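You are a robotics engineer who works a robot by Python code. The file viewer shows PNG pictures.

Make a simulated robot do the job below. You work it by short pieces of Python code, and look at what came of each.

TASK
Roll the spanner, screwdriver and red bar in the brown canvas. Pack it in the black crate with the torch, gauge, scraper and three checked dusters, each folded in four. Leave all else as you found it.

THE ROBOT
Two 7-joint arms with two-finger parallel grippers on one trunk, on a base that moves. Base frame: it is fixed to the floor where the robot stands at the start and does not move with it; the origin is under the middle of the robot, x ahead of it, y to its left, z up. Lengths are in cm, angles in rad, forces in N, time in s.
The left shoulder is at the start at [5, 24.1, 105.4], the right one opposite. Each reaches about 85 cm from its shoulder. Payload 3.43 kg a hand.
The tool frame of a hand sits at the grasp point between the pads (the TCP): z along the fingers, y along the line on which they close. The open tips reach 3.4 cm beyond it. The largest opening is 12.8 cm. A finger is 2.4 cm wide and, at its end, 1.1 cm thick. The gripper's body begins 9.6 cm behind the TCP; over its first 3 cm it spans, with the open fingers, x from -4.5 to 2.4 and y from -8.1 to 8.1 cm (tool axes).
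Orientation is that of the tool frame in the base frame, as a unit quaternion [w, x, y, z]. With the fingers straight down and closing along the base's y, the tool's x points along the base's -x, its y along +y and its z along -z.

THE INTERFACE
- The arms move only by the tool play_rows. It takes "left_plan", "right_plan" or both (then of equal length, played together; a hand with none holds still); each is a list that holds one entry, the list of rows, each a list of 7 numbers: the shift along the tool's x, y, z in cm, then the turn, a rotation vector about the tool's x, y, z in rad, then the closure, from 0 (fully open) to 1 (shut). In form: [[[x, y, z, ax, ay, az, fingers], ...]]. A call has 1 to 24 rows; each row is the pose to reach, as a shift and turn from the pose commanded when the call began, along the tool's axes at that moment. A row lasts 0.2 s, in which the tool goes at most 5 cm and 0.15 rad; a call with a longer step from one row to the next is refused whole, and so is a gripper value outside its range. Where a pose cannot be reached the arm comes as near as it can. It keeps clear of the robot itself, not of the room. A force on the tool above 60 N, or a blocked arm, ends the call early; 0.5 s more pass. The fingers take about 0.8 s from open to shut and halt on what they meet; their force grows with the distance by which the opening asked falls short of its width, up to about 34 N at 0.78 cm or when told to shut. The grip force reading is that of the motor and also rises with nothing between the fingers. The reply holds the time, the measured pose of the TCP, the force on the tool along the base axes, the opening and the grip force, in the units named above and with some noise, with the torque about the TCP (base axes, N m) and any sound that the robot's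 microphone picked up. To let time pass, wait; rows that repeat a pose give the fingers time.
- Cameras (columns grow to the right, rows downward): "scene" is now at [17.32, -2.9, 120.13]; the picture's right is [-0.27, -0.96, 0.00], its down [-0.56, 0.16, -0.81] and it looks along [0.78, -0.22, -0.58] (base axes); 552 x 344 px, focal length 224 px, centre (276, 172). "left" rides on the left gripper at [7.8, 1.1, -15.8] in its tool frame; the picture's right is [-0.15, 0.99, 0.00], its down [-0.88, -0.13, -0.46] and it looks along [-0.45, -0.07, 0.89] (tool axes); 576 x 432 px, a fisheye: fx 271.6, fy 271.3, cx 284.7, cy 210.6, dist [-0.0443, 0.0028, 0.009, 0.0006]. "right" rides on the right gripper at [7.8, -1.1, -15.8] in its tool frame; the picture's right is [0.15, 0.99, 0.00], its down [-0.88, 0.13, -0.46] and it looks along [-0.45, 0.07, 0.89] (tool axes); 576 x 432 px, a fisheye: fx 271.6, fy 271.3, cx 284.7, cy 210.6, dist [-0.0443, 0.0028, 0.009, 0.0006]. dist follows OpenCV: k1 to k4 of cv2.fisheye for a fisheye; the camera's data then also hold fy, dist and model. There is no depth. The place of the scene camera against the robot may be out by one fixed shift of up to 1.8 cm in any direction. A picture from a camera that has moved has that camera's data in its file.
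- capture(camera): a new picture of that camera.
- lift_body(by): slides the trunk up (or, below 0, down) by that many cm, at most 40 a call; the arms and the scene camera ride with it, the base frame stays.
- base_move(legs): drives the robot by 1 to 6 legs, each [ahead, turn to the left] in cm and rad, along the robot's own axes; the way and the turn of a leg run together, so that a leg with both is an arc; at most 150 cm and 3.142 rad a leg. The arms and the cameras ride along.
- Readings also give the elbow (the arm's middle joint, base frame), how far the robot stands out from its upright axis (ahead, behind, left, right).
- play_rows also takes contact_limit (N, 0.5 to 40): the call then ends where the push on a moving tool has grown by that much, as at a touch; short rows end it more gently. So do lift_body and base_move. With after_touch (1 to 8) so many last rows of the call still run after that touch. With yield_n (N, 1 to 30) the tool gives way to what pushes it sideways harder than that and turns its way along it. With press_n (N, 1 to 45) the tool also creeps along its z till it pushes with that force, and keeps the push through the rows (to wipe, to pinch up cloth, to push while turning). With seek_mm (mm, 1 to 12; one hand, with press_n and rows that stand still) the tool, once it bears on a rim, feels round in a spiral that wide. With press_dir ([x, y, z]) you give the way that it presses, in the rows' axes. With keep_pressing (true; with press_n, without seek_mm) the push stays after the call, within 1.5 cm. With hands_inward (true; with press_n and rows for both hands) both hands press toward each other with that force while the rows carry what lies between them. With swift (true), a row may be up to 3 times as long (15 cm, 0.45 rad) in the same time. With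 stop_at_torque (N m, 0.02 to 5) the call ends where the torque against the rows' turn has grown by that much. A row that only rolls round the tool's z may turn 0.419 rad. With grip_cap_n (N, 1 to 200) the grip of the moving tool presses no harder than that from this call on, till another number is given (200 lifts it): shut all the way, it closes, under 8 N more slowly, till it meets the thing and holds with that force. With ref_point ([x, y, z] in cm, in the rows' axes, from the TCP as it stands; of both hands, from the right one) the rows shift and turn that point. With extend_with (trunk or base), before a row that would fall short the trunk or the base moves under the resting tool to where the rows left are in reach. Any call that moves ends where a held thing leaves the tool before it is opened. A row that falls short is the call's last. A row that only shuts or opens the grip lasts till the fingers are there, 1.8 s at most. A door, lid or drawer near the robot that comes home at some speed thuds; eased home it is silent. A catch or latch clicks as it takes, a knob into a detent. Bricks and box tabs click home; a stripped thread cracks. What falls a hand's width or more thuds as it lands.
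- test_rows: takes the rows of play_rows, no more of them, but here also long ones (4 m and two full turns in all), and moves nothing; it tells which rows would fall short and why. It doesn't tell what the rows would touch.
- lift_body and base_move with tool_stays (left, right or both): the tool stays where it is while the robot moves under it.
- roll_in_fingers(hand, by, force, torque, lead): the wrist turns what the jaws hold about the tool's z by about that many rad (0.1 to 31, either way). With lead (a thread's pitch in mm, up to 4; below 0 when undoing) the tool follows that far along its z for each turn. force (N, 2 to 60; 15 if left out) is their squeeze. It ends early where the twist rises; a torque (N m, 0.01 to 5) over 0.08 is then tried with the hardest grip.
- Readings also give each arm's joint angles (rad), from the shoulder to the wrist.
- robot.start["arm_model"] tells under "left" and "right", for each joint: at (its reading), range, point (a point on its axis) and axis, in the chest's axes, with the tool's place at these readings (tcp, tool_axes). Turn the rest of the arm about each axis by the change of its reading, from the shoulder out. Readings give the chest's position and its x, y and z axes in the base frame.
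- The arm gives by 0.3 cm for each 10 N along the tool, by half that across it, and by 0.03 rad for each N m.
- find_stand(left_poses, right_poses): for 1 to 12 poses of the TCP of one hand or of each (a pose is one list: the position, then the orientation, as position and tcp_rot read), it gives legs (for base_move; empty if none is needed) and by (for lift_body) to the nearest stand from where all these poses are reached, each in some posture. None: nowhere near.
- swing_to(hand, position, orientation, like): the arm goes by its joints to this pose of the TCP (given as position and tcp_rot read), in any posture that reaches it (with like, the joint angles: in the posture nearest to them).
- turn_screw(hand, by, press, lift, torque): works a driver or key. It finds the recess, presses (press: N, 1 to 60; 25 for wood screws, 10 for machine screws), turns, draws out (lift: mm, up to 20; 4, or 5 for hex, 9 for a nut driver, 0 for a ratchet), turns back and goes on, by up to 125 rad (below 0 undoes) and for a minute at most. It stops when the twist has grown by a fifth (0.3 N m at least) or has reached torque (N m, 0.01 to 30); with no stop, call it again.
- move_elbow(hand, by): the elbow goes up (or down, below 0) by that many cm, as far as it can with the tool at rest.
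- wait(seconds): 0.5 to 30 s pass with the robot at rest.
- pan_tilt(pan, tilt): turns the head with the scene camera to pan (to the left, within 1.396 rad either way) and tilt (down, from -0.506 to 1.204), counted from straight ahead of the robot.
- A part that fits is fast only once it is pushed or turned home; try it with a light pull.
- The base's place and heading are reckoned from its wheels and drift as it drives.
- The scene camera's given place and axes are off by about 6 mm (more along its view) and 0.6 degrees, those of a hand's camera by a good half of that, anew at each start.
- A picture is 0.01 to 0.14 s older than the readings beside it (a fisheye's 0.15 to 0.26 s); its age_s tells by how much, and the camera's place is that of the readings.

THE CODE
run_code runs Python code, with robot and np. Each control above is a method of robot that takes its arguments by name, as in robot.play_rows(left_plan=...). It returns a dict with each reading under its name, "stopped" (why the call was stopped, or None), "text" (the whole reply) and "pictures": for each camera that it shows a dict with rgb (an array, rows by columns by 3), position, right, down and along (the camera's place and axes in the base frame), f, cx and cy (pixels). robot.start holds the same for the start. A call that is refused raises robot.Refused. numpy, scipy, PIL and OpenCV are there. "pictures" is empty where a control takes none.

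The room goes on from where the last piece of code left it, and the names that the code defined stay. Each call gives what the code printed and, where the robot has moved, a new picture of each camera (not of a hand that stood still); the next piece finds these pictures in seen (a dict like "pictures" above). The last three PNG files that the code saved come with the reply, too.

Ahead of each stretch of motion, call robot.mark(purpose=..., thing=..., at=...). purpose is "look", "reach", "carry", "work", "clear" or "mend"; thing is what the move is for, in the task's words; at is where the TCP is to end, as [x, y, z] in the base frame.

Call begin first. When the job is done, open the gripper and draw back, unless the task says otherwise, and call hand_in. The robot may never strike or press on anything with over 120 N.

Request:
begin()

```text
The code runs in /workdir/runs/start0.
t: 0.0
left_position: [44.06, 2.36, 101.7]
left_tcp_rot: [0.0, -0.002, 1.0, -0.001]
left_ft_force: [0.0, 0.0, 0.0]
left_wrist_torque: [0.0, 0.0, 0.0]
left_opening: 12.8
left_grasp_force: 0.1
left_joint angles: [2.077, 0.234, -1.62, 1.415, -1.091, 1.712, -1.934]
left_elbow: [31.8, 29.4, 120.1]
right_position: [36.67, -35.2, 104.56]
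right_tcp_rot: [0.0, 0.001, 1.0, 0.0]
right_ft_force: [0.0, 0.0, 0.0]
right_wrist_torque: [0.0, 0.0, 0.0]
right_opening: 12.8
right_grasp_force: 0.1
right_joint angles: [-0.182, 2.197, 0.543, 1.822, -0.895, 1.677, -2.62]
right_elbow: [10.1, -48.6, 123.8]
trunk travel left (down, up): [-22.5, 17.6]
robot x, y, heading: [0.09, -0.45, -0.002]
stands out: [48.0, 28.0, 35.0, 56.0]
chest position: [0.0, -0.0, 105.36]
chest axes: [[1.0, 0.0, 0.0], [0.0, 1.0, 0.0], [0.0, 0.0, 1.0]]
head pan, tilt: [-0.274, 0.621]
at 0 s; pictures: scene, right, left
```

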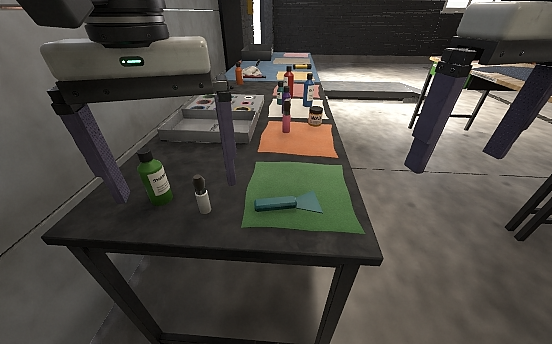

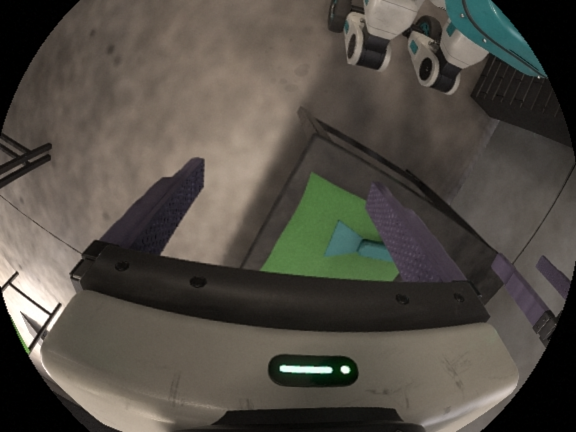

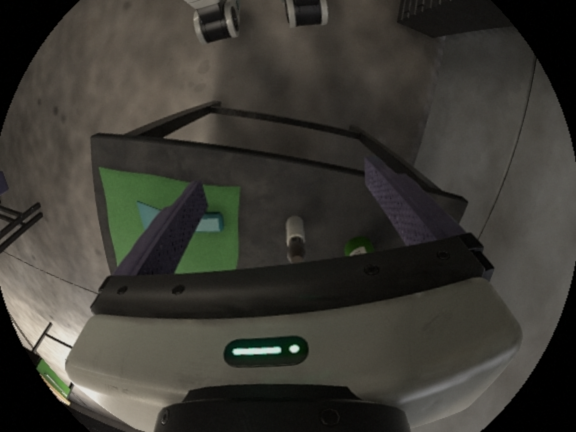

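```python
from PIL import Image
import cv2, json
print(robot.start.keys())
for k,v in robot.start.items():
    if k not in ('pictures','text'): print(k,v)
for k,p in robot.start['pictures'].items():
    print(k,{a:b for a,b in p.items() if a!='rgb'})
def save(p,name,scale=3,crop=None):
    im=p['rgb'] if isinstance(p,dict) else p
    if crop: im=im[crop[1]:crop[3],crop[0]:crop[2]]
    im=cv2.resize(np.ascontiguousarray(im),None,fx=scale,fy=scale,interpolation=cv2.INTER_CUBIC)
    Image.fromarray(im).save(name)
save(robot.start['pictures']['scene'],'a.png')
print([m for m in dir(robot) if not m.startswith('_')])
```

```text
dict_keys(['stopped', 'text', 't', 'left_position', 'left_tcp_rot', 'left_ft_force', 'left_wrist_torque', 'left_opening', 'left_grasp_force', 'left_joint angles', 'left_elbow', 'right_position', 'right_tcp_rot', 'right_ft_force', 'right_wrist_torque', 'right_opening', 'right_grasp_force', 'right_joint angles', 'right_elbow', 'trunk travel left (down, up)', 'robot x, y, heading', 'stands out', 'chest position', 'chest axes', 'head pan, tilt', 'pictures', 'arm_model'])
stopped None
t 0.0
left_position [44.06, 2.36, 101.7]
left_tcp_rot [0.0, -0.002, 1.0, -0.001]
left_ft_force [0.0, 0.0, 0.0]
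left_wrist_torque [0.0, 0.0, 0.0]
left_opening 12.8
left_grasp_force 0.1
left_joint angles [2.077, 0.234, -1.62, 1.415, -1.091, 1.712, -1.934]
left_elbow [31.8, 29.4, 120.1]
right_position [36.67, -35.2, 104.56]
right_tcp_rot [0.0, 0.001, 1.0, 0.0]
right_ft_force [0.0, 0.0, 0.0]
right_wrist_torque [0.0, 0.0, 0.0]
right_opening 12.8
right_grasp_force 0.1
right_joint angles [-0.182, 2.197, 0.543, 1.822, -0.895, 1.677, -2.62]
right_elbow [10.1, -48.6, 123.8]
trunk travel left (down, up) [-22.5, 17.6]
robot x, y, heading [0.09, -0.45, -0.002]
stands out [48.0, 28.0, 35.0, 56.0]
chest position [0.0, -0.0, 105.36]
chest axes [[1.0, 0.0, 0.0], [0.0, 1.0, 0.0], [0.0, 0.0, 1.0]]
head pan, tilt [-0.274, 0.621]
arm_model {'left': {'at': [2.07764, 0.23405, -1.61949, 1.41616, -1.09153, 1.71147, -1.93313], 'range': [[-1.15192, 2.96706], [-0.40143, 2.56563], [-2.56563, 2.56563], [0.03491, 2.51327], [-2.86234, 2.86234], [-2.00713, 2.00713], [-3.00197, 3.00197]], 'point': [[5.0, 17.67, 0.0], [5.0, 24.11, 0.0], [12.91, 26.27, 4.39], [31.82, 29.36, 14.78], [36.83, 21.25, 17.05], [44.06, 2.39, 19.94], [44.06, 2.39, 14.44]], 'axis': [[0.0, -1.0, 0.0], [-0.4854, 0.0, 0.8743], [-0.8505, -0.232, -0.4721], [0.4749, 0.0474, -0.8788], [-0.3545, 0.9242, -0.1417], [0.9337, 0.358, -0.0009], [0.0003, 0.0017, 1.0]], 'slides': [False, False, False, False, False, False, False], 'tcp': [44.06, 2.35, -3.66], 'tool_axes': [[-1.0, -0.0038, 0.0003], [-0.0038, 1.0, -0.0017], [-0.0003, -0.0017, -1.0]]}, 'right': {'at': [-0.18204, 2.19719, 0.5435, 1.82195, -0.89483, 1.67656, -2.61939], 'range': [[-1.15192, 2.96706], [-0.40143, 2.56563], [-2.56563, 2.56563], [0.03491, 2.51327], [-2.86234, 2.86234], [-2.00713, 2.00713], [-3.00197, 3.00197]], 'point': [[5.0, -17.68, 0.0], [5.0, -24.12, 0.0], [5.99, -31.65, 5.36], [10.13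, -48.62, 18.39], [19.07, -45.29, 20.65], [36.66, -35.19, 22.8], [36.66, -35.19, 17.3]], 'axis': [[0.0, -1.0, 0.0], [-0.9835, 0.0, 0.1811], [0.1062, -0.8101, 0.5766], [-0.383, 0.5018, 0.7756], [0.8625, 0.495, 0.1056], [-0.4977, 0.8673, -0.0003], [0.0003, -0.0002, -1.0]], 'slides': [False, False, False, False, False, False, False], 'tcp': [36.67, -35.2, -0.8], 'tool_axes': [[-1.0, 0.0013, -0.0003], [0.0013, 1.0, -0.0002], [0.0003, -0.0002, -1.0]]}}
scene {'position': array([ 17.32,  -2.9 , 120.13]), 'right': array([-0.2711, -0.9625,  0.    ]), 'down': array([-0.5606,  0.1579, -0.8129]), 'along': array([ 0.7824, -0.2204, -0.5824]), 'f': 224.1, 'cx': 276.0, 'cy': 172.0, 'age_s': 0.043}
right {'position': array([ 28.84, -36.34, 120.45]), 'right': array([-0.1447,  0.9895, -0.0019]), 'down': array([0.8806, 0.1297, 0.4558]), 'along': array([ 0.4512,  0.0643, -0.8901]), 'f': 271.6, 'cx': 284.7, 'cy': 210.6, 'fy': 271.3, 'dist': array([-0.0443,  0.0028,  0.009 ,  0.0006]), 'model': 'fisheye', 'age_s': 0.202}
left {'position': array([ 36.38,   3.57, 117.47]), 'right': array([ 0.143 ,  0.9898, -0.0032]), 'down': array([ 0.8811, -0.1258,  0.4559]), 'along': array([ 0.4508, -0.068 , -0.89  ]), 'f': 271.6, 'cx': 284.7, 'cy': 210.6, 'fy': 271.3, 'dist': array([-0.0443,  0.0028,  0.009 ,  0.0006]), 'model': 'fisheye', 'age_s': 0.237}
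['Refused', 'start']
at 0 s; pictures: a.png
```

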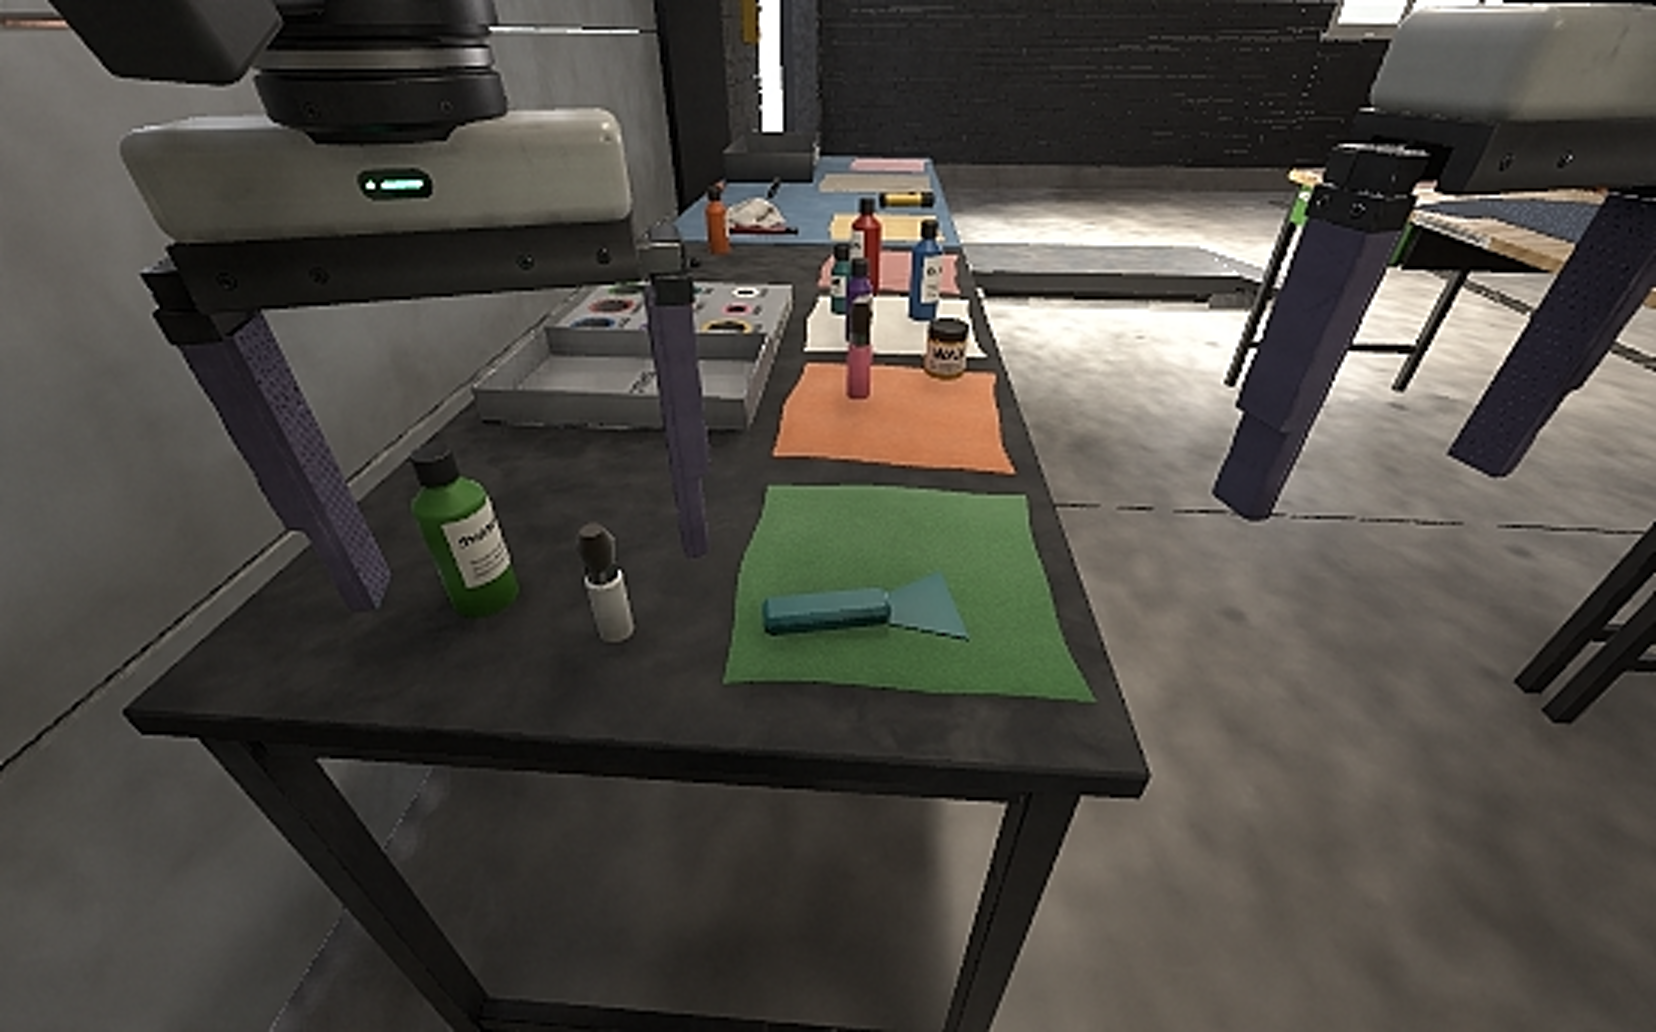

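```python
from scipy.spatial.transform import Rotation as Rot
np.set_printoptions(precision=2,suppress=True,linewidth=150)
def ray(p,u,v):
    if p.get('model')=='fisheye':
        K=np.array([[p['f'],0,p['cx']],[0,p['fy'],p['cy']],[0,0,1.]])
        x=(u-p['cx'])/p['f'];y=(v-p['cy'])/p['fy']
        td=np.hypot(x,y);t=td;k=p['dist']
        for i in range(20):
            f=t*(1+k[0]*t**2+k[1]*t**4+k[2]*t**6+k[3]*t**8)-td
            df=1+3*k[0]*t**2+5*k[1]*t**4+7*k[2]*t**6+9*k[3]*t**8
            t-=f/df
        s=np.sin(t)/max(td,1e-9)
        d=x*s*p['right']+y*s*p['down']+np.cos(t)*p['along']
    else:
        d=(u-p['cx'])/p['f']*p['right']+(v-p['cy'])/p['f']*p['down']+p['along']
    return d/np.linalg.norm(d)
def onz(p,u,v,z):
    d=ray(p,u,v);o=np.array(p['position']);return o+d*(z-o[2])/d[2]
def proj(p,X):
    X=np.asarray(X,float)-p['position']
    x,y,z=X@p['right'],X@p['down'],X@p['along']
    if p.get('model')=='fisheye':
        r=np.hypot(x,y);t=np.arctan2(r,z);k=p['dist']
        td=t*(1+k[0]*t**2+k[1]*t**4+k[2]*t**6+k[3]*t**8)
        s=td/np.maximum(r,1e-9)
        return np.stack([p['cx']+p['f']*x*s,p['cy']+p['fy']*y*s],-1)
    z=np.where(z>1e-3,z,1e-3)
    return np.stack([p['cx']+p['f']*x/z,p['cy']+p['f']*y/z],-1)
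def tri(obs):
    A=np.zeros((3,3));b=np.zeros(3)
    for p,u,v in obs:
        d=ray(p,u,v);M=np.eye(3)-np.outer(d,d);A+=M;b+=M@p['position']
    X=np.linalg.solve(A,b)
    return X,[float(np.linalg.norm(np.cross(X-p['position'],ray(p,u,v)))) for p,u,v in obs]
def cap(c='scene',n=1):
    ps=[robot.capture(camera=c)['pictures'][c] for i in range(n)]
    p=dict(ps[-1]); p['rgb']=np.mean([q['rgb'] for q in ps],0).round().astype(np.uint8)
    return p
P={}
P['s0']=robot.start['pictures']['scene'];P['l0']=robot.start['pictures']['left'];P['r0']=robot.start['pictures']['right']
robot.mark(purpose='look',thing='the room: dusters, canvas, tools and crate',at=[36.67,-35.2,104.56])
r=robot.pan_tilt(pan=-1.3,tilt=0.35);print(r['text'])
P['s1']=cap('scene',3);save(P['s1'],'a.png')
```

```text
t: 1.7
left_position: [44.06, 2.36, 101.7]
left_tcp_rot: [0.0, -0.002, 1.0, -0.001]
left_ft_force: [-0.1, 0.0, 0.1]
left_wrist_torque: [0.0, -0.02, 0.0]
left_opening: 12.8
left_grasp_force: 0.0
left_joint angles: [2.077, 0.234, -1.62, 1.415, -1.091, 1.712, -1.934]
left_elbow: [31.8, 29.4, 120.1]
right_position: [36.67, -35.2, 104.56]
right_tcp_rot: [0.0, 0.001, 1.0, 0.0]
right_ft_force: [-0.1, -0.1, 0.1]
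right_wrist_torque: [0.01, 0.0, 0.0]
right_opening: 12.8
right_grasp_force: 0.1
right_joint angles: [-0.182, 2.197, 0.543, 1.822, -0.895, 1.677, -2.62]
right_elbow: [10.1, -48.6, 123.8]
trunk travel left (down, up): [-22.5, 17.6]
robot x, y, heading: [0.09, -0.45, -0.002]
stands out: [48.0, 28.0, 35.0, 56.0]
chest position: [0.0, -0.0, 105.36]
chest axes: [[1.0, 0.0, 0.0], [0.0, 1.0, 0.0], [0.0, 0.0, 1.0]]
head pan, tilt: [-1.3, 0.353]
at 2 s; pictures: scene, a.png
```

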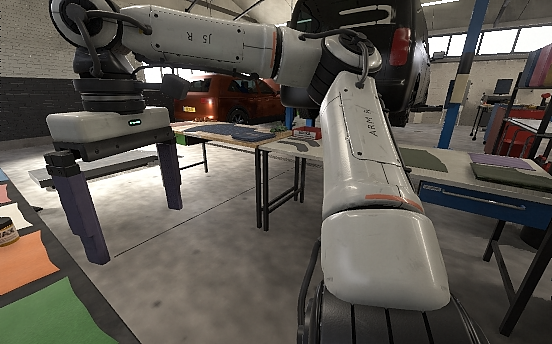

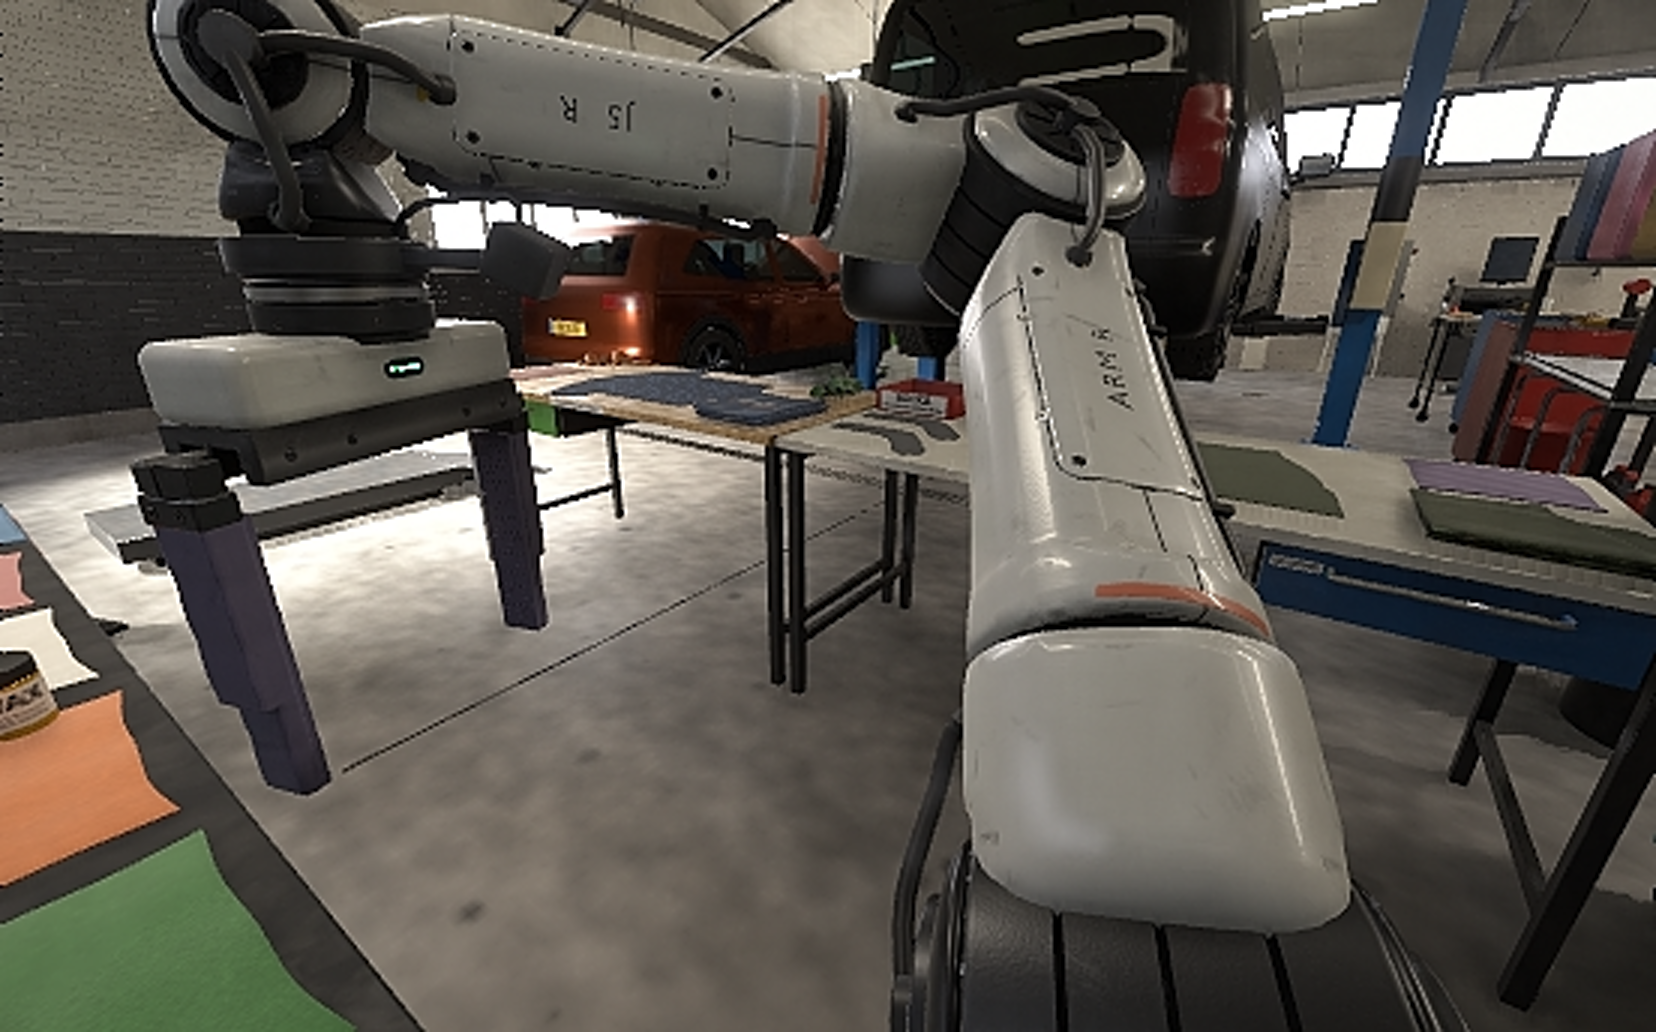

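```python
print(tri([(P['s0'],364.5,233),(P['r0'],311,173),(P['l0'],100,168)]))
print(tri([(P['s0'],382.5,258),(P['r0'],316,134),(P['l0'],92,136)]))
print(tri([(P['s0'],241,227),(P['l0'],240,186)]))
print(tri([(P['s0'],41,237),(P['l0'],467,201)]))
print(tri([(P['s0'],322.5,212.5),(P['r0'],337,220),(P['l0'],138,202)]))
save(P['s0'],'a.png',8,(200,20,350,140))
save(P['r0'],'b.png',2);save(P['l0'],'c.png',2)
```

```text
(array([ 42.5 , -30.17,  80.35]), [0.5898496366299916, 0.47436759001838286, 0.2910021306023225])
(array([ 36.46, -30.45,  79.73]), [0.6111747022617467, 0.6150001547913092, 0.31659895257650505])
(array([48.66, -4.31, 84.46]), [0.024834318697818252, 0.024834318697824542])
(array([54.4 , 30.21, 86.38]), [1.0143289236655901, 1.0143289236655835])
(array([ 50.22, -24.01,  80.48]), [0.8229026452412157, 0.6155928359935896, 0.3091160001393889])
at 2 s; pictures: a.png, b.png, c.png
```

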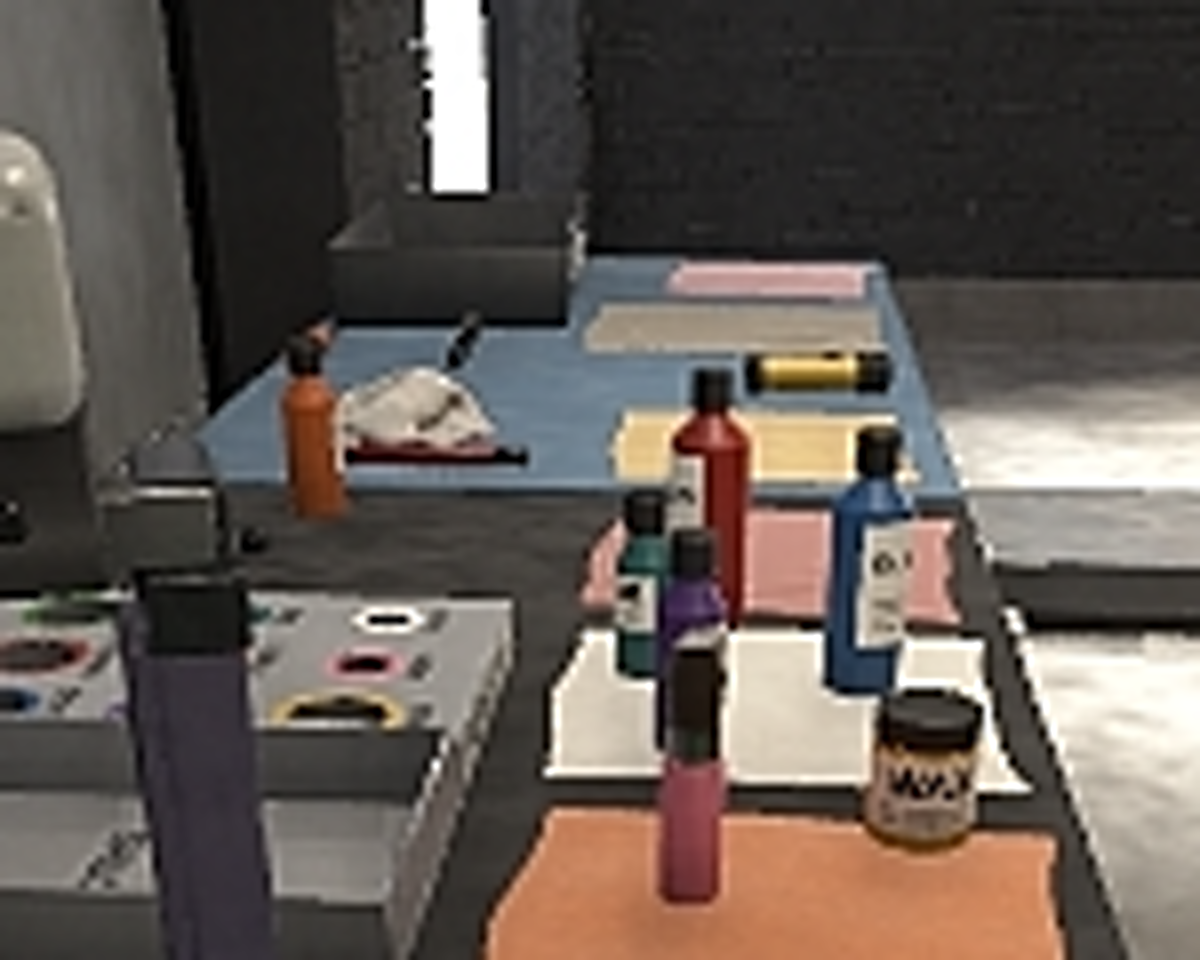

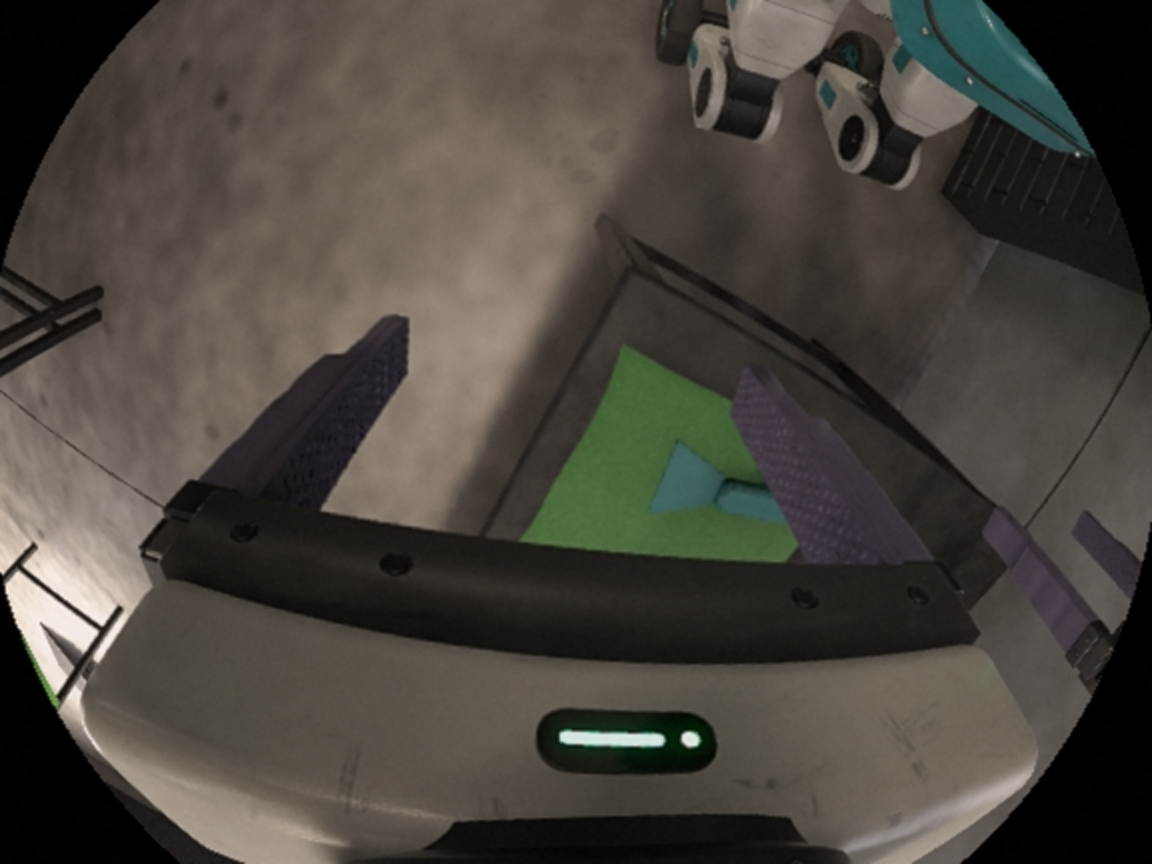

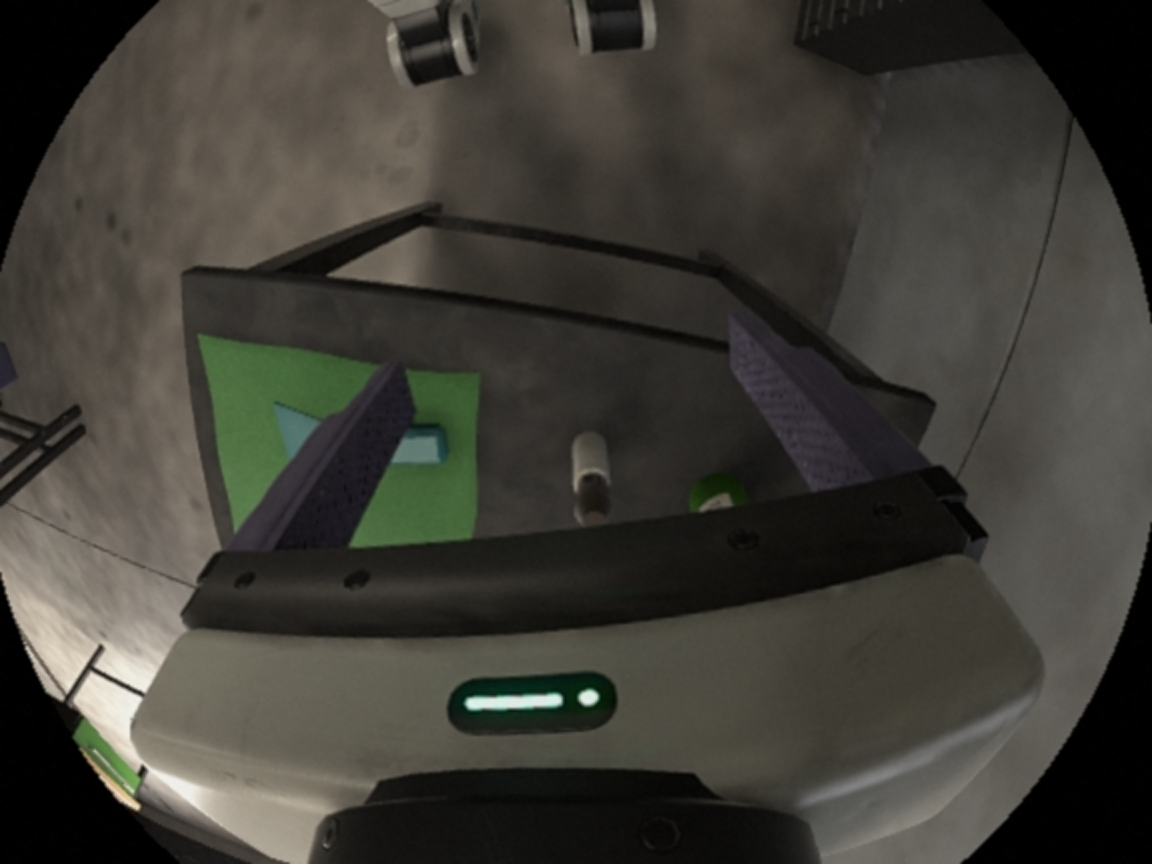

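```python
s0=P['s0'];s1=P['s1']
for n,(u,v) in dict(nr=(382.5,258),nl=(41,237),bnr=(320.5,82),bfr=(310.5,52.5),bnl=(223,79),crate1=(241.5,60.5),crate2=(271,60.5),torch=(302,66.5),tan1=(273,63.8),tan2=(310,63.8),tan3=(276,58),tan4=(309.5,58)).items():
    print(n,onz(s0,u,v,80))
for n,(u,v,z) in dict(leg1=(778/3,684/3,0),leg2=(797/3,692/3,0),leg3=(618/3,517/3,0),leg4=(1515/3,1003/3,0),leg5=(1460/3,782/3,0),c1=(772/3,440/3,80),c2=(1655/3,590/3,80),lift1=(125/3,560/3,0),lift2=(480/3,495/3,0),lift3=(88/3,530/3,0)).items():
    print(n,onz(s1,u,v,z))
for n,(u,v,z) in dict(lift1=(990/3,305/3,0),lift2=(1250/3,308/3,0),leg=(1230/3,385/3,0),leg2=(1400/3,390/3,0),l3=(1525/3,690/3,0),tc=(1290/3,175/3,80),wall=(1000/3,190/3,0)).items():
    print(n,onz(s0,u,v,z))
save(s1,'a.png',6,(150,100,340,180));save(s1,'b.png',6,(380,120,552,240))
```

```text
nr [ 36.99 -30.59  80.  ]
nl [61.66 38.04 80.  ]
bnr [166.86 -77.37  80.  ]
bfr [ 297.45 -124.91   80.  ]
bnl [194.04 -12.45  80.  ]
crate1 [266.08 -36.91  80.  ]
crate2 [258.03 -65.48  80.  ]
torch [221.25 -84.56  80.  ]
tan1 [240.61 -62.86  80.  ]
tan2 [231.15 -96.44  80.  ]
tan3 [271.01 -74.36  80.  ]
tan4 [ 261.38 -108.55   80.  ]
leg1 [  73.69 -181.63    0.  ]
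leg2 [  66.58 -179.16   -0.  ]
leg3 [ 206.32 -303.3     0.  ]
leg4 [ -86.19 -123.73    0.  ]
leg5 [-108.93 -187.27    0.  ]
c1 [  71.8  -177.59   80.  ]
c2 [ -80.97 -126.38   80.  ]
lift1 [ 389.88 -194.32   -0.  ]
lift2 [ 303.89 -314.62    0.  ]
lift3 [ 452.89 -215.43    0.  ]
lift1 [ 345.11 -187.12    0.  ]
lift2 [ 302.55 -319.98   -0.  ]
leg [ 224.01 -237.12    0.  ]
leg2 [ 200.79 -301.49    0.  ]
l3 [  71.3  -181.31    0.  ]
tc [ 225.05 -229.85   80.  ]
wall [ 645.9  -349.59   -0.  ]
at 2 s; pictures: a.png, b.png
```

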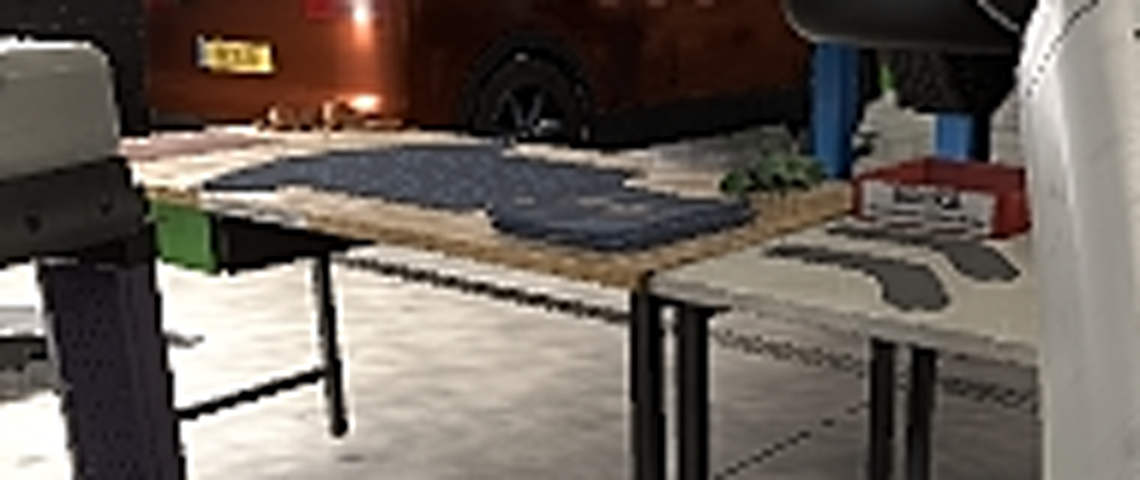

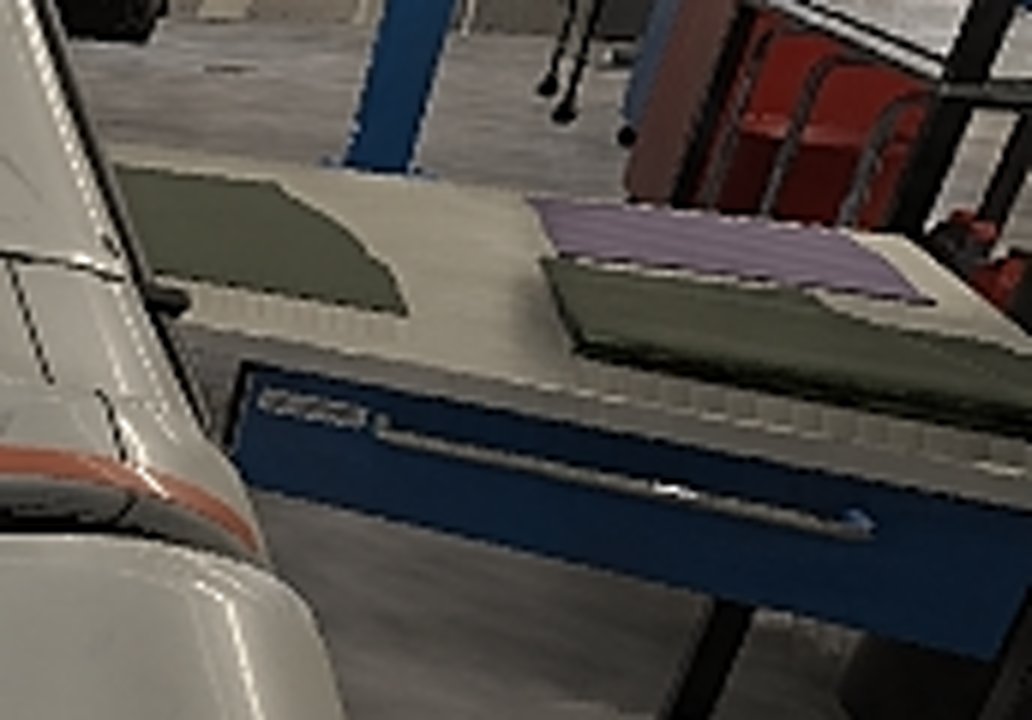

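```python
print(tri([(P['l0'],398,21),(P['r0'],471,97)]))
print(tri([(P['l0'],437,36),(P['r0'],497,120)]))
print(onz(P['l0'],398,21,0),onz(P['r0'],471,97,0))
print(onz(P['l0'],437,36,0),onz(P['r0'],497,120,0))
print('knee',tri([(P['l0'],218,40),(P['r0'],368,69)]),tri([(P['l0'],306,25),(P['r0'],438,92)]))
print('wheel',onz(P['r0'],330,20,8))
TH=-0.347
U=np.array([np.cos(TH),np.sin(TH),0]);V=np.array([-np.sin(TH),np.cos(TH),0]);Z=np.array([0,0,1.])
def uv(X): X=np.asarray(X,float); return np.array([X@U,X@V,X[2]])
def W(u,v,z): return u*U+v*V+z*Z
def q2R(q): return Rot.from_quat([q[1],q[2],q[3],q[0]]).as_matrix()
def R2q(R): q=Rot.from_matrix(R).as_quat(); return [float(q[3]),float(q[0]),float(q[1]),float(q[2])]
def simlegs(x,y,h,legs):
    out=[]
    for a,t in legs:
        if abs(t)<1e-6: x+=a*np.cos(h);y+=a*np.sin(h)
        else:
            Rr=a/t;x+=Rr*(np.sin(h+t)-np.sin(h));y+=-Rr*(np.cos(h+t)-np.cos(h));h+=t
        out.append((round(x,1),round(y,1),round(h,3)))
    return out
print(simlegs(0,0,-TH,[[0,-1.8],[25,0],[80,1.453],[100,0]]))
```

```text
(array([10.22, 56.54,  2.74]), [0.2722876642778564, 0.2722876642778662])
(array([17.06, 70.72, 11.87]), [0.18429821299181207, 0.1842982129918126])
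[ 9.31 57.91 -0.  ] [10.06 58.58  0.  ]
[15.09 78.19  0.  ] [15.58 82.52  0.  ]
knee (array([ 19.59, -13.09,  40.32]), [0.14723671488786164, 0.14723671488786333]) (array([19.75, 11.55, 41.51]), [0.12600486193467178, 0.1260048619346777])
wheel [ -2.33 -22.66   8.  ]
[(np.float64(0.0), np.float64(0.0), -1.453), (np.float64(2.9), np.float64(-24.8), -1.453), (np.float64(57.6), np.float64(-73.4), 0.0), (np.float64(157.6), np.float64(-73.4), 0.0)]
at 2 s; pictures: none, as the robot has not moved
```

```python
ST={}
def upd(r):
    for k,v in r.items():
        if k not in('pictures','text'): ST[k]=v
    return r
def brief(r,hands=('left','right')):
    upd(r)
    s='t=%.1f stop=%s'%(r.get('t',0),r.get('stopped'))
    for h in hands:
        if h+'_position' in r:
            s+='\n %s uv=%s F=%s open=%.2f grip=%.1f'%(h,uv(r[h+'_position']),np.array(uv(r[h+'_ft_force'])),r[h+'_opening'],r[h+'_grasp_force'])
    known=set(robot.start.keys())
    for k in r:
        if k not in known: s+='\n  %s: %s'%(k,r[k])
    extra=[l for l in r['text'].split('\n') if l.split(':')[0] not in r]
    if extra: s+='\n  '+' | '.join(extra)
    print(s)
def base_uv():
    x,y,h=ST['robot x, y, heading'];a=uv([x,y,0]);return np.array([a[0],a[1],h-TH])
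robot.mark(purpose='reach',thing='the brown canvas and tools on the blue bench',at=list(W(190,-108,104.6)))
r=robot.base_move(legs=[[0,-1.8],[25,0],[80,1.453],[95,0]]);brief(r);print(base_uv(),r['stands out'])
r=robot.pan_tilt(pan=1.0,tilt=0.6);upd(r)
P['s2']=cap('scene',3);save(P['s2'],'a.png')
```

```text
t=16.2 stop=None
 left uv=[199.94 -62.86 101.69] F=[ 0.53 -0.87 -0.6 ] open=12.80 grip=0.1
 right uv=[ 193.62 -100.58  104.53] F=[2.42 1.83 2.4 ] open=12.80 grip=0.2
  cut short: leg 3
[155.8  -66.58   0.03] [48.0, 28.0, 35.0, 56.0]
at 19 s; pictures: scene, right, left, a.png
```

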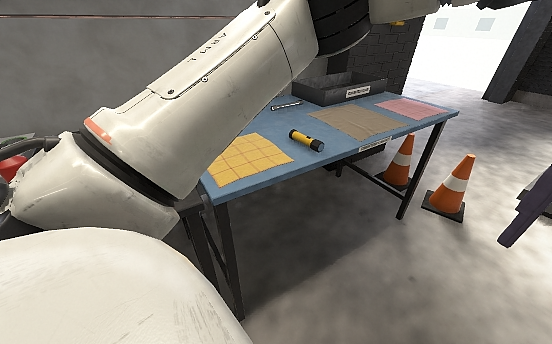

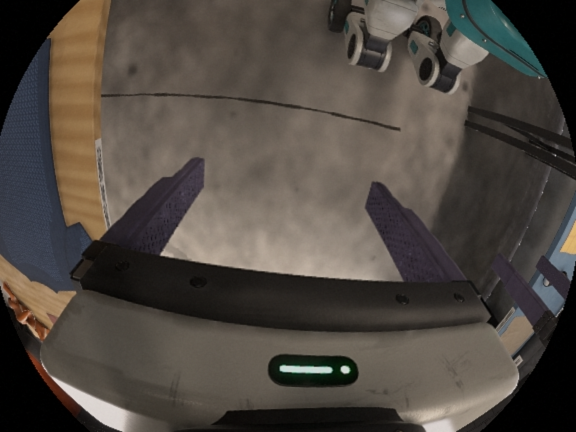

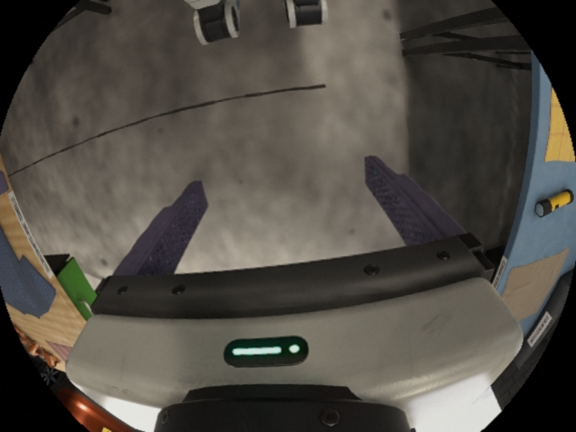

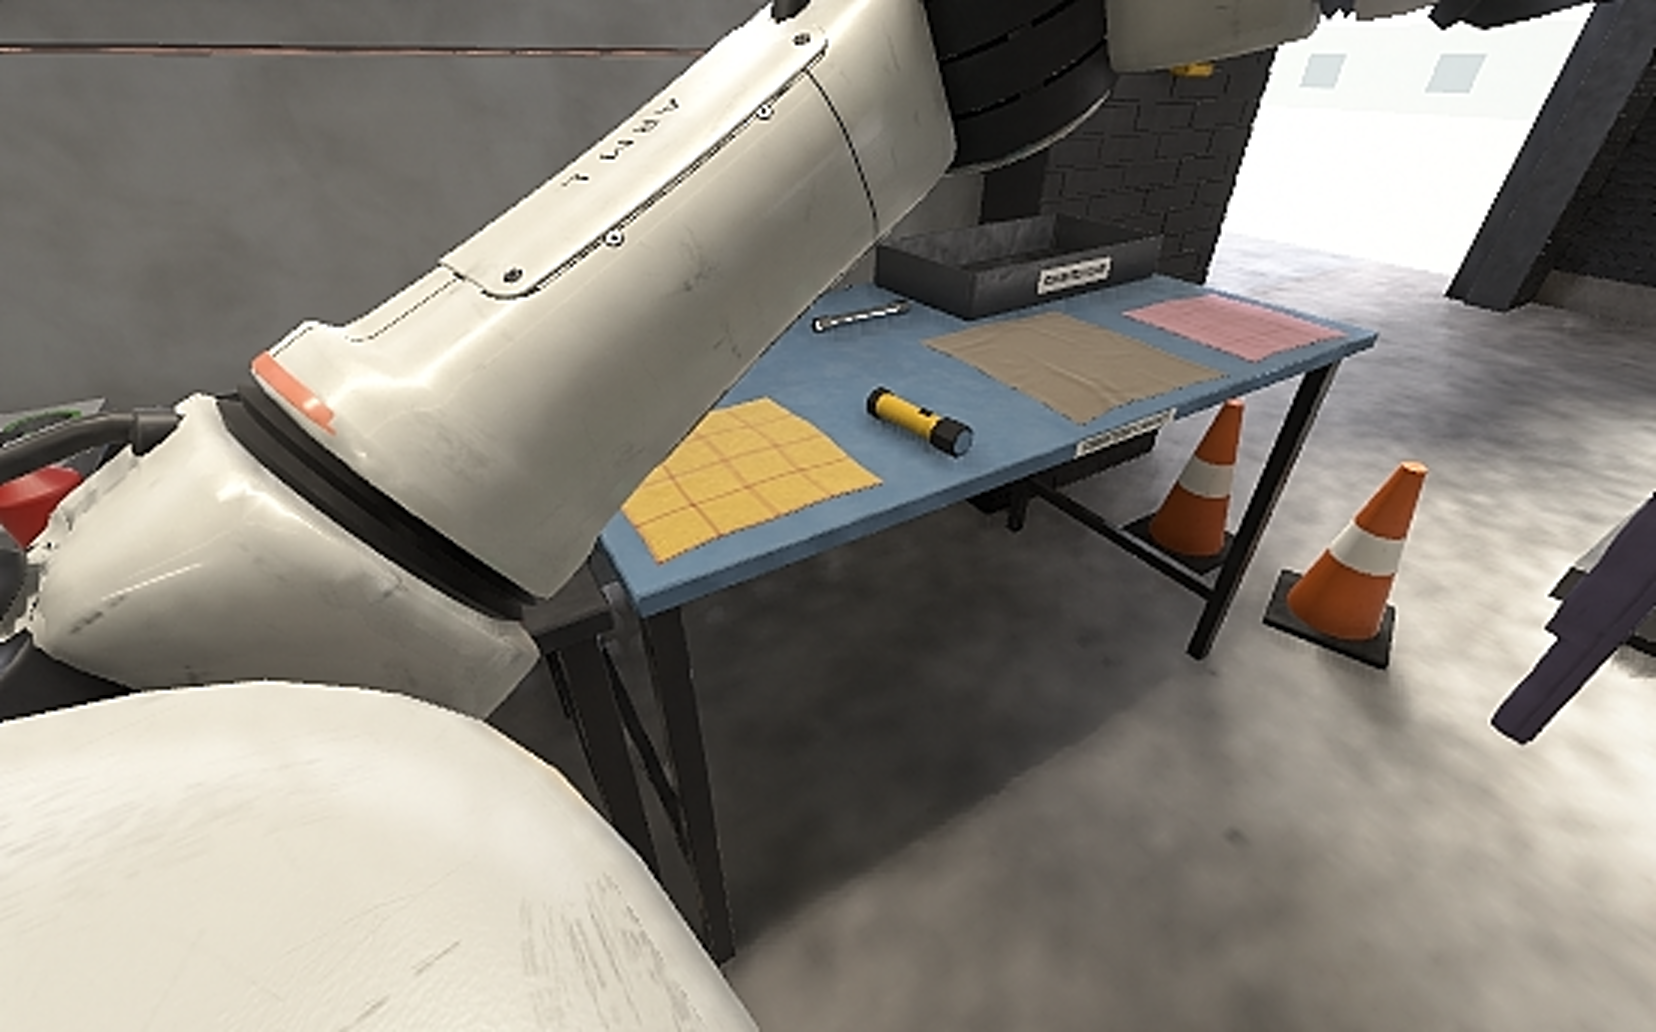

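```python
s2=P['s2'];P['l2']=seen['left'];P['r2']=seen['right']
def pts(p,d,z=80,s=3,off=(0,0)):
    for n,t in d.items():
        zz=t[2] if len(t)>2 else z
        print(n,uv(onz(p,(t[0]+.5)/s-.5+off[0],(t[1]+.5)/s-.5+off[1],zz)))
pts(s2,dict(bnr=(640,602),bfr=(1378,335),bfl=(1160,276),y1=(657,562),y2=(882,482),y3=(768,398),c1=(1083,423),c2=(1230,376),c3=(1055,313),c4=(922,344),p1=(1250,361),p2=(1345,333),p3=(1208,294),p4=(1123,315),cr1=(972,320),cr2=(875,283),cr3=(1156,274),sp1=(815,327),sp2=(908,310),t1=(875,403,82),t2=(960,440,82),leg1=(725,960,0),leg2=(1197,657,0),cone=(1385,667,0),cone2=(1265,625,0)))
print(uv(tri([(s2,657/3,562/3),(P['s0'],200+620/8,20+480/8)])[0]))
print(uv(tri([(s2,640/3,602/3),(P['s0'],320.5,82)])[0]))
print(uv(tri([(s2,1378/3,335/3),(P['s0'],310.5,52.5)])[0]))
save(s2,'a.png',8,(260,60,470,160));save(P['l2'],'b.png',2)
```

```text
bnr [177.49  -9.22  80.  ]
bfr [311.23  -7.68  80.  ]
bfl [311.84  37.22  80.  ]
y1 [180.74  -4.41  80.  ]
y2 [207.93  -3.43  80.  ]
y3 [207.15  24.07  80.  ]
c1 [239.63  -4.86  80.  ]
c2 [271.56  -5.33  80.  ]
c3 [271.8   30.53  80.  ]
c4 [239.64  30.23  80.  ]
p1 [280.12  -3.28  80.  ]
p2 [307.35  -4.12  80.  ]
p3 [308.34  23.12  80.  ]
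p4 [281.95  23.    80.  ]
cr1 [255.42  35.55  80.  ]
cr2 [254.01  65.48  80.  ]
cr3 [312.52  38.78  80.  ]
sp1 [228.4   47.25  80.  ]
sp2 [248.81  46.56  80.  ]
t1 [216.84  11.18  82.  ]
t2 [219.7   -2.93  82.  ]
leg1 [179.57  -6.1    0.  ]
leg2 [304.95  -4.05   0.  ]
cone [340.53 -29.3    0.  ]
cone2 [330.    -6.11   0.  ]
[184.48  10.82  75.54]
[176.39 -14.44  82.68]
[293.29 -14.24  84.38]
at 19 s; pictures: a.png, b.png
```

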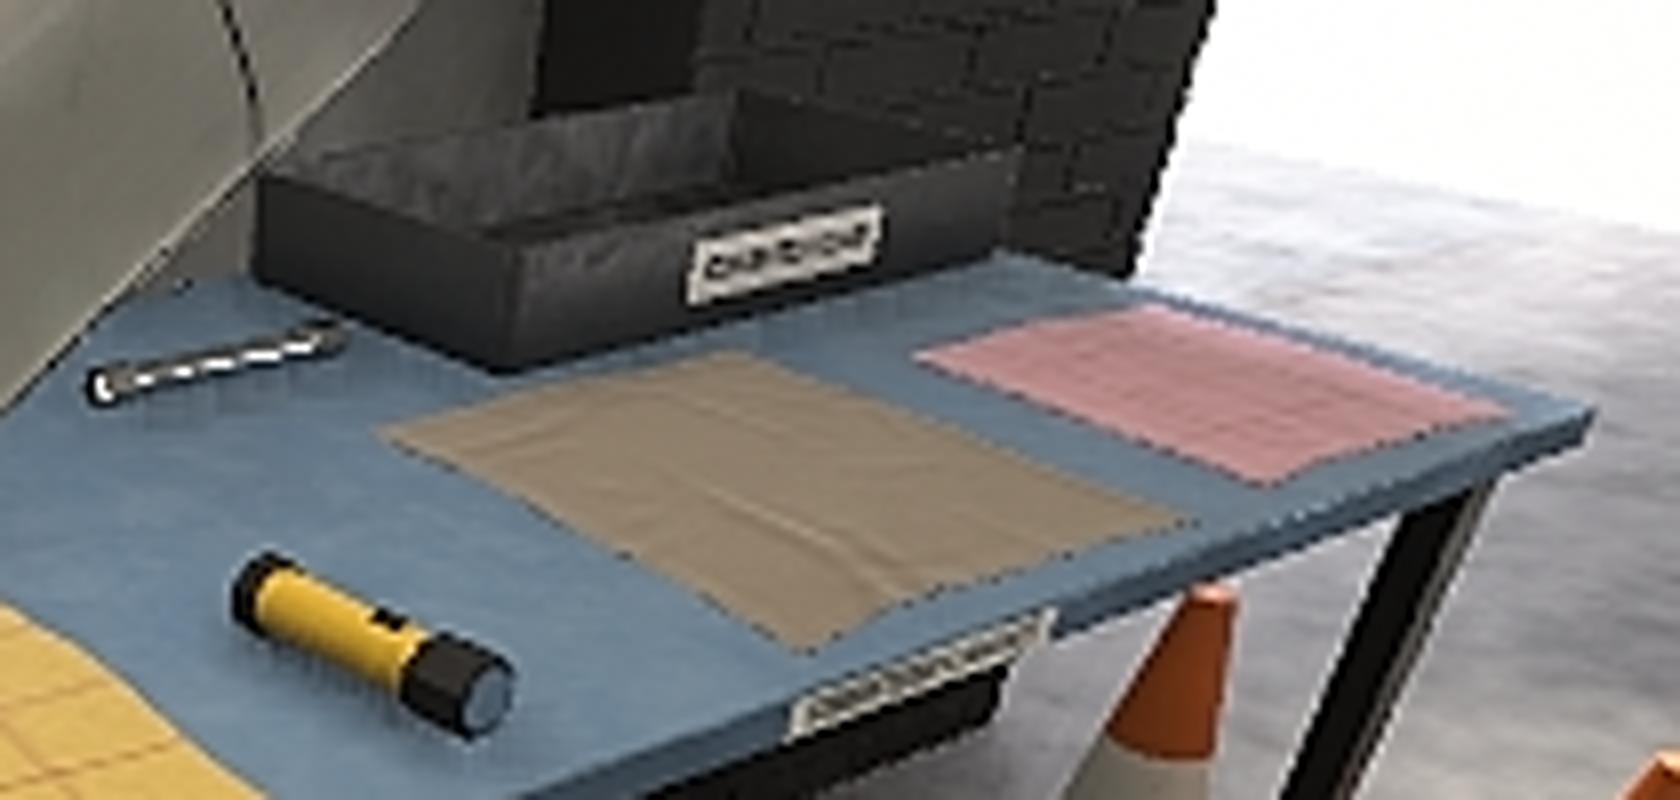

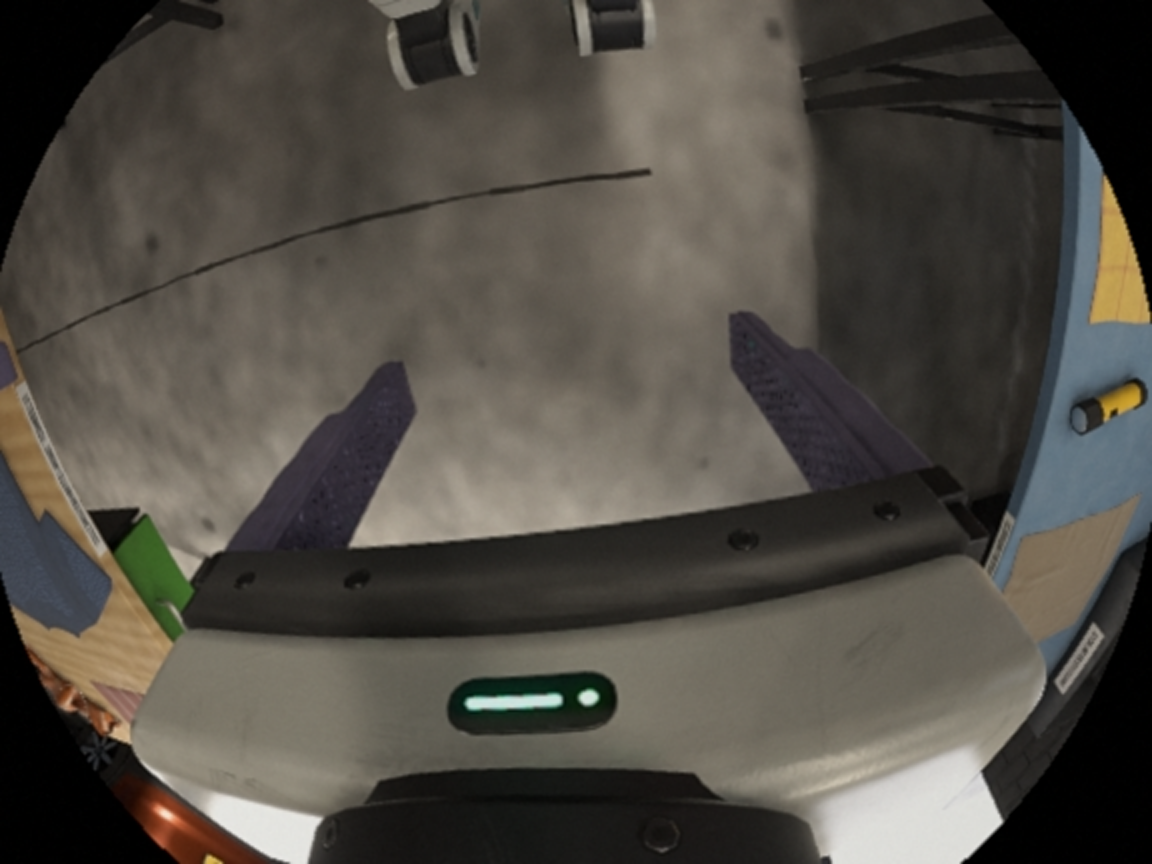

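```python
b=base_uv();legs=[[58,0],[28,np.pi/2-b[2]]]
print(simlegs(*b,legs))
robot.mark(purpose='reach',thing='the spanner, screwdriver and red bar',at=list(W(229,-3,101.7)))
r=robot.base_move(legs=legs);brief(r);print(base_uv(),r['stands out'])
r=robot.pan_tilt(pan=0.0,tilt=0.7);upd(r)
P['s3']=cap('scene',3);save(P['s3'],'a.png')
```

```text
[(np.float64(213.8), np.float64(-65.0), np.float64(0.028)), (np.float64(231.4), np.float64(-46.8), np.float64(1.571))]
t=25.8 stop=None
 left uv=[230.14  -2.68 101.68] F=[-0.1   0.28 -0.2 ] open=12.80 grip=0.0
 right uv=[267.54 -10.66 104.55] F=[-1.45  1.07  1.2 ] open=12.80 grip=0.0
  cut short: leg 2
[231.95 -46.61   1.56] [48.0, 28.0, 35.0, 56.0]
at 28 s; pictures: scene, right, left, a.png
```

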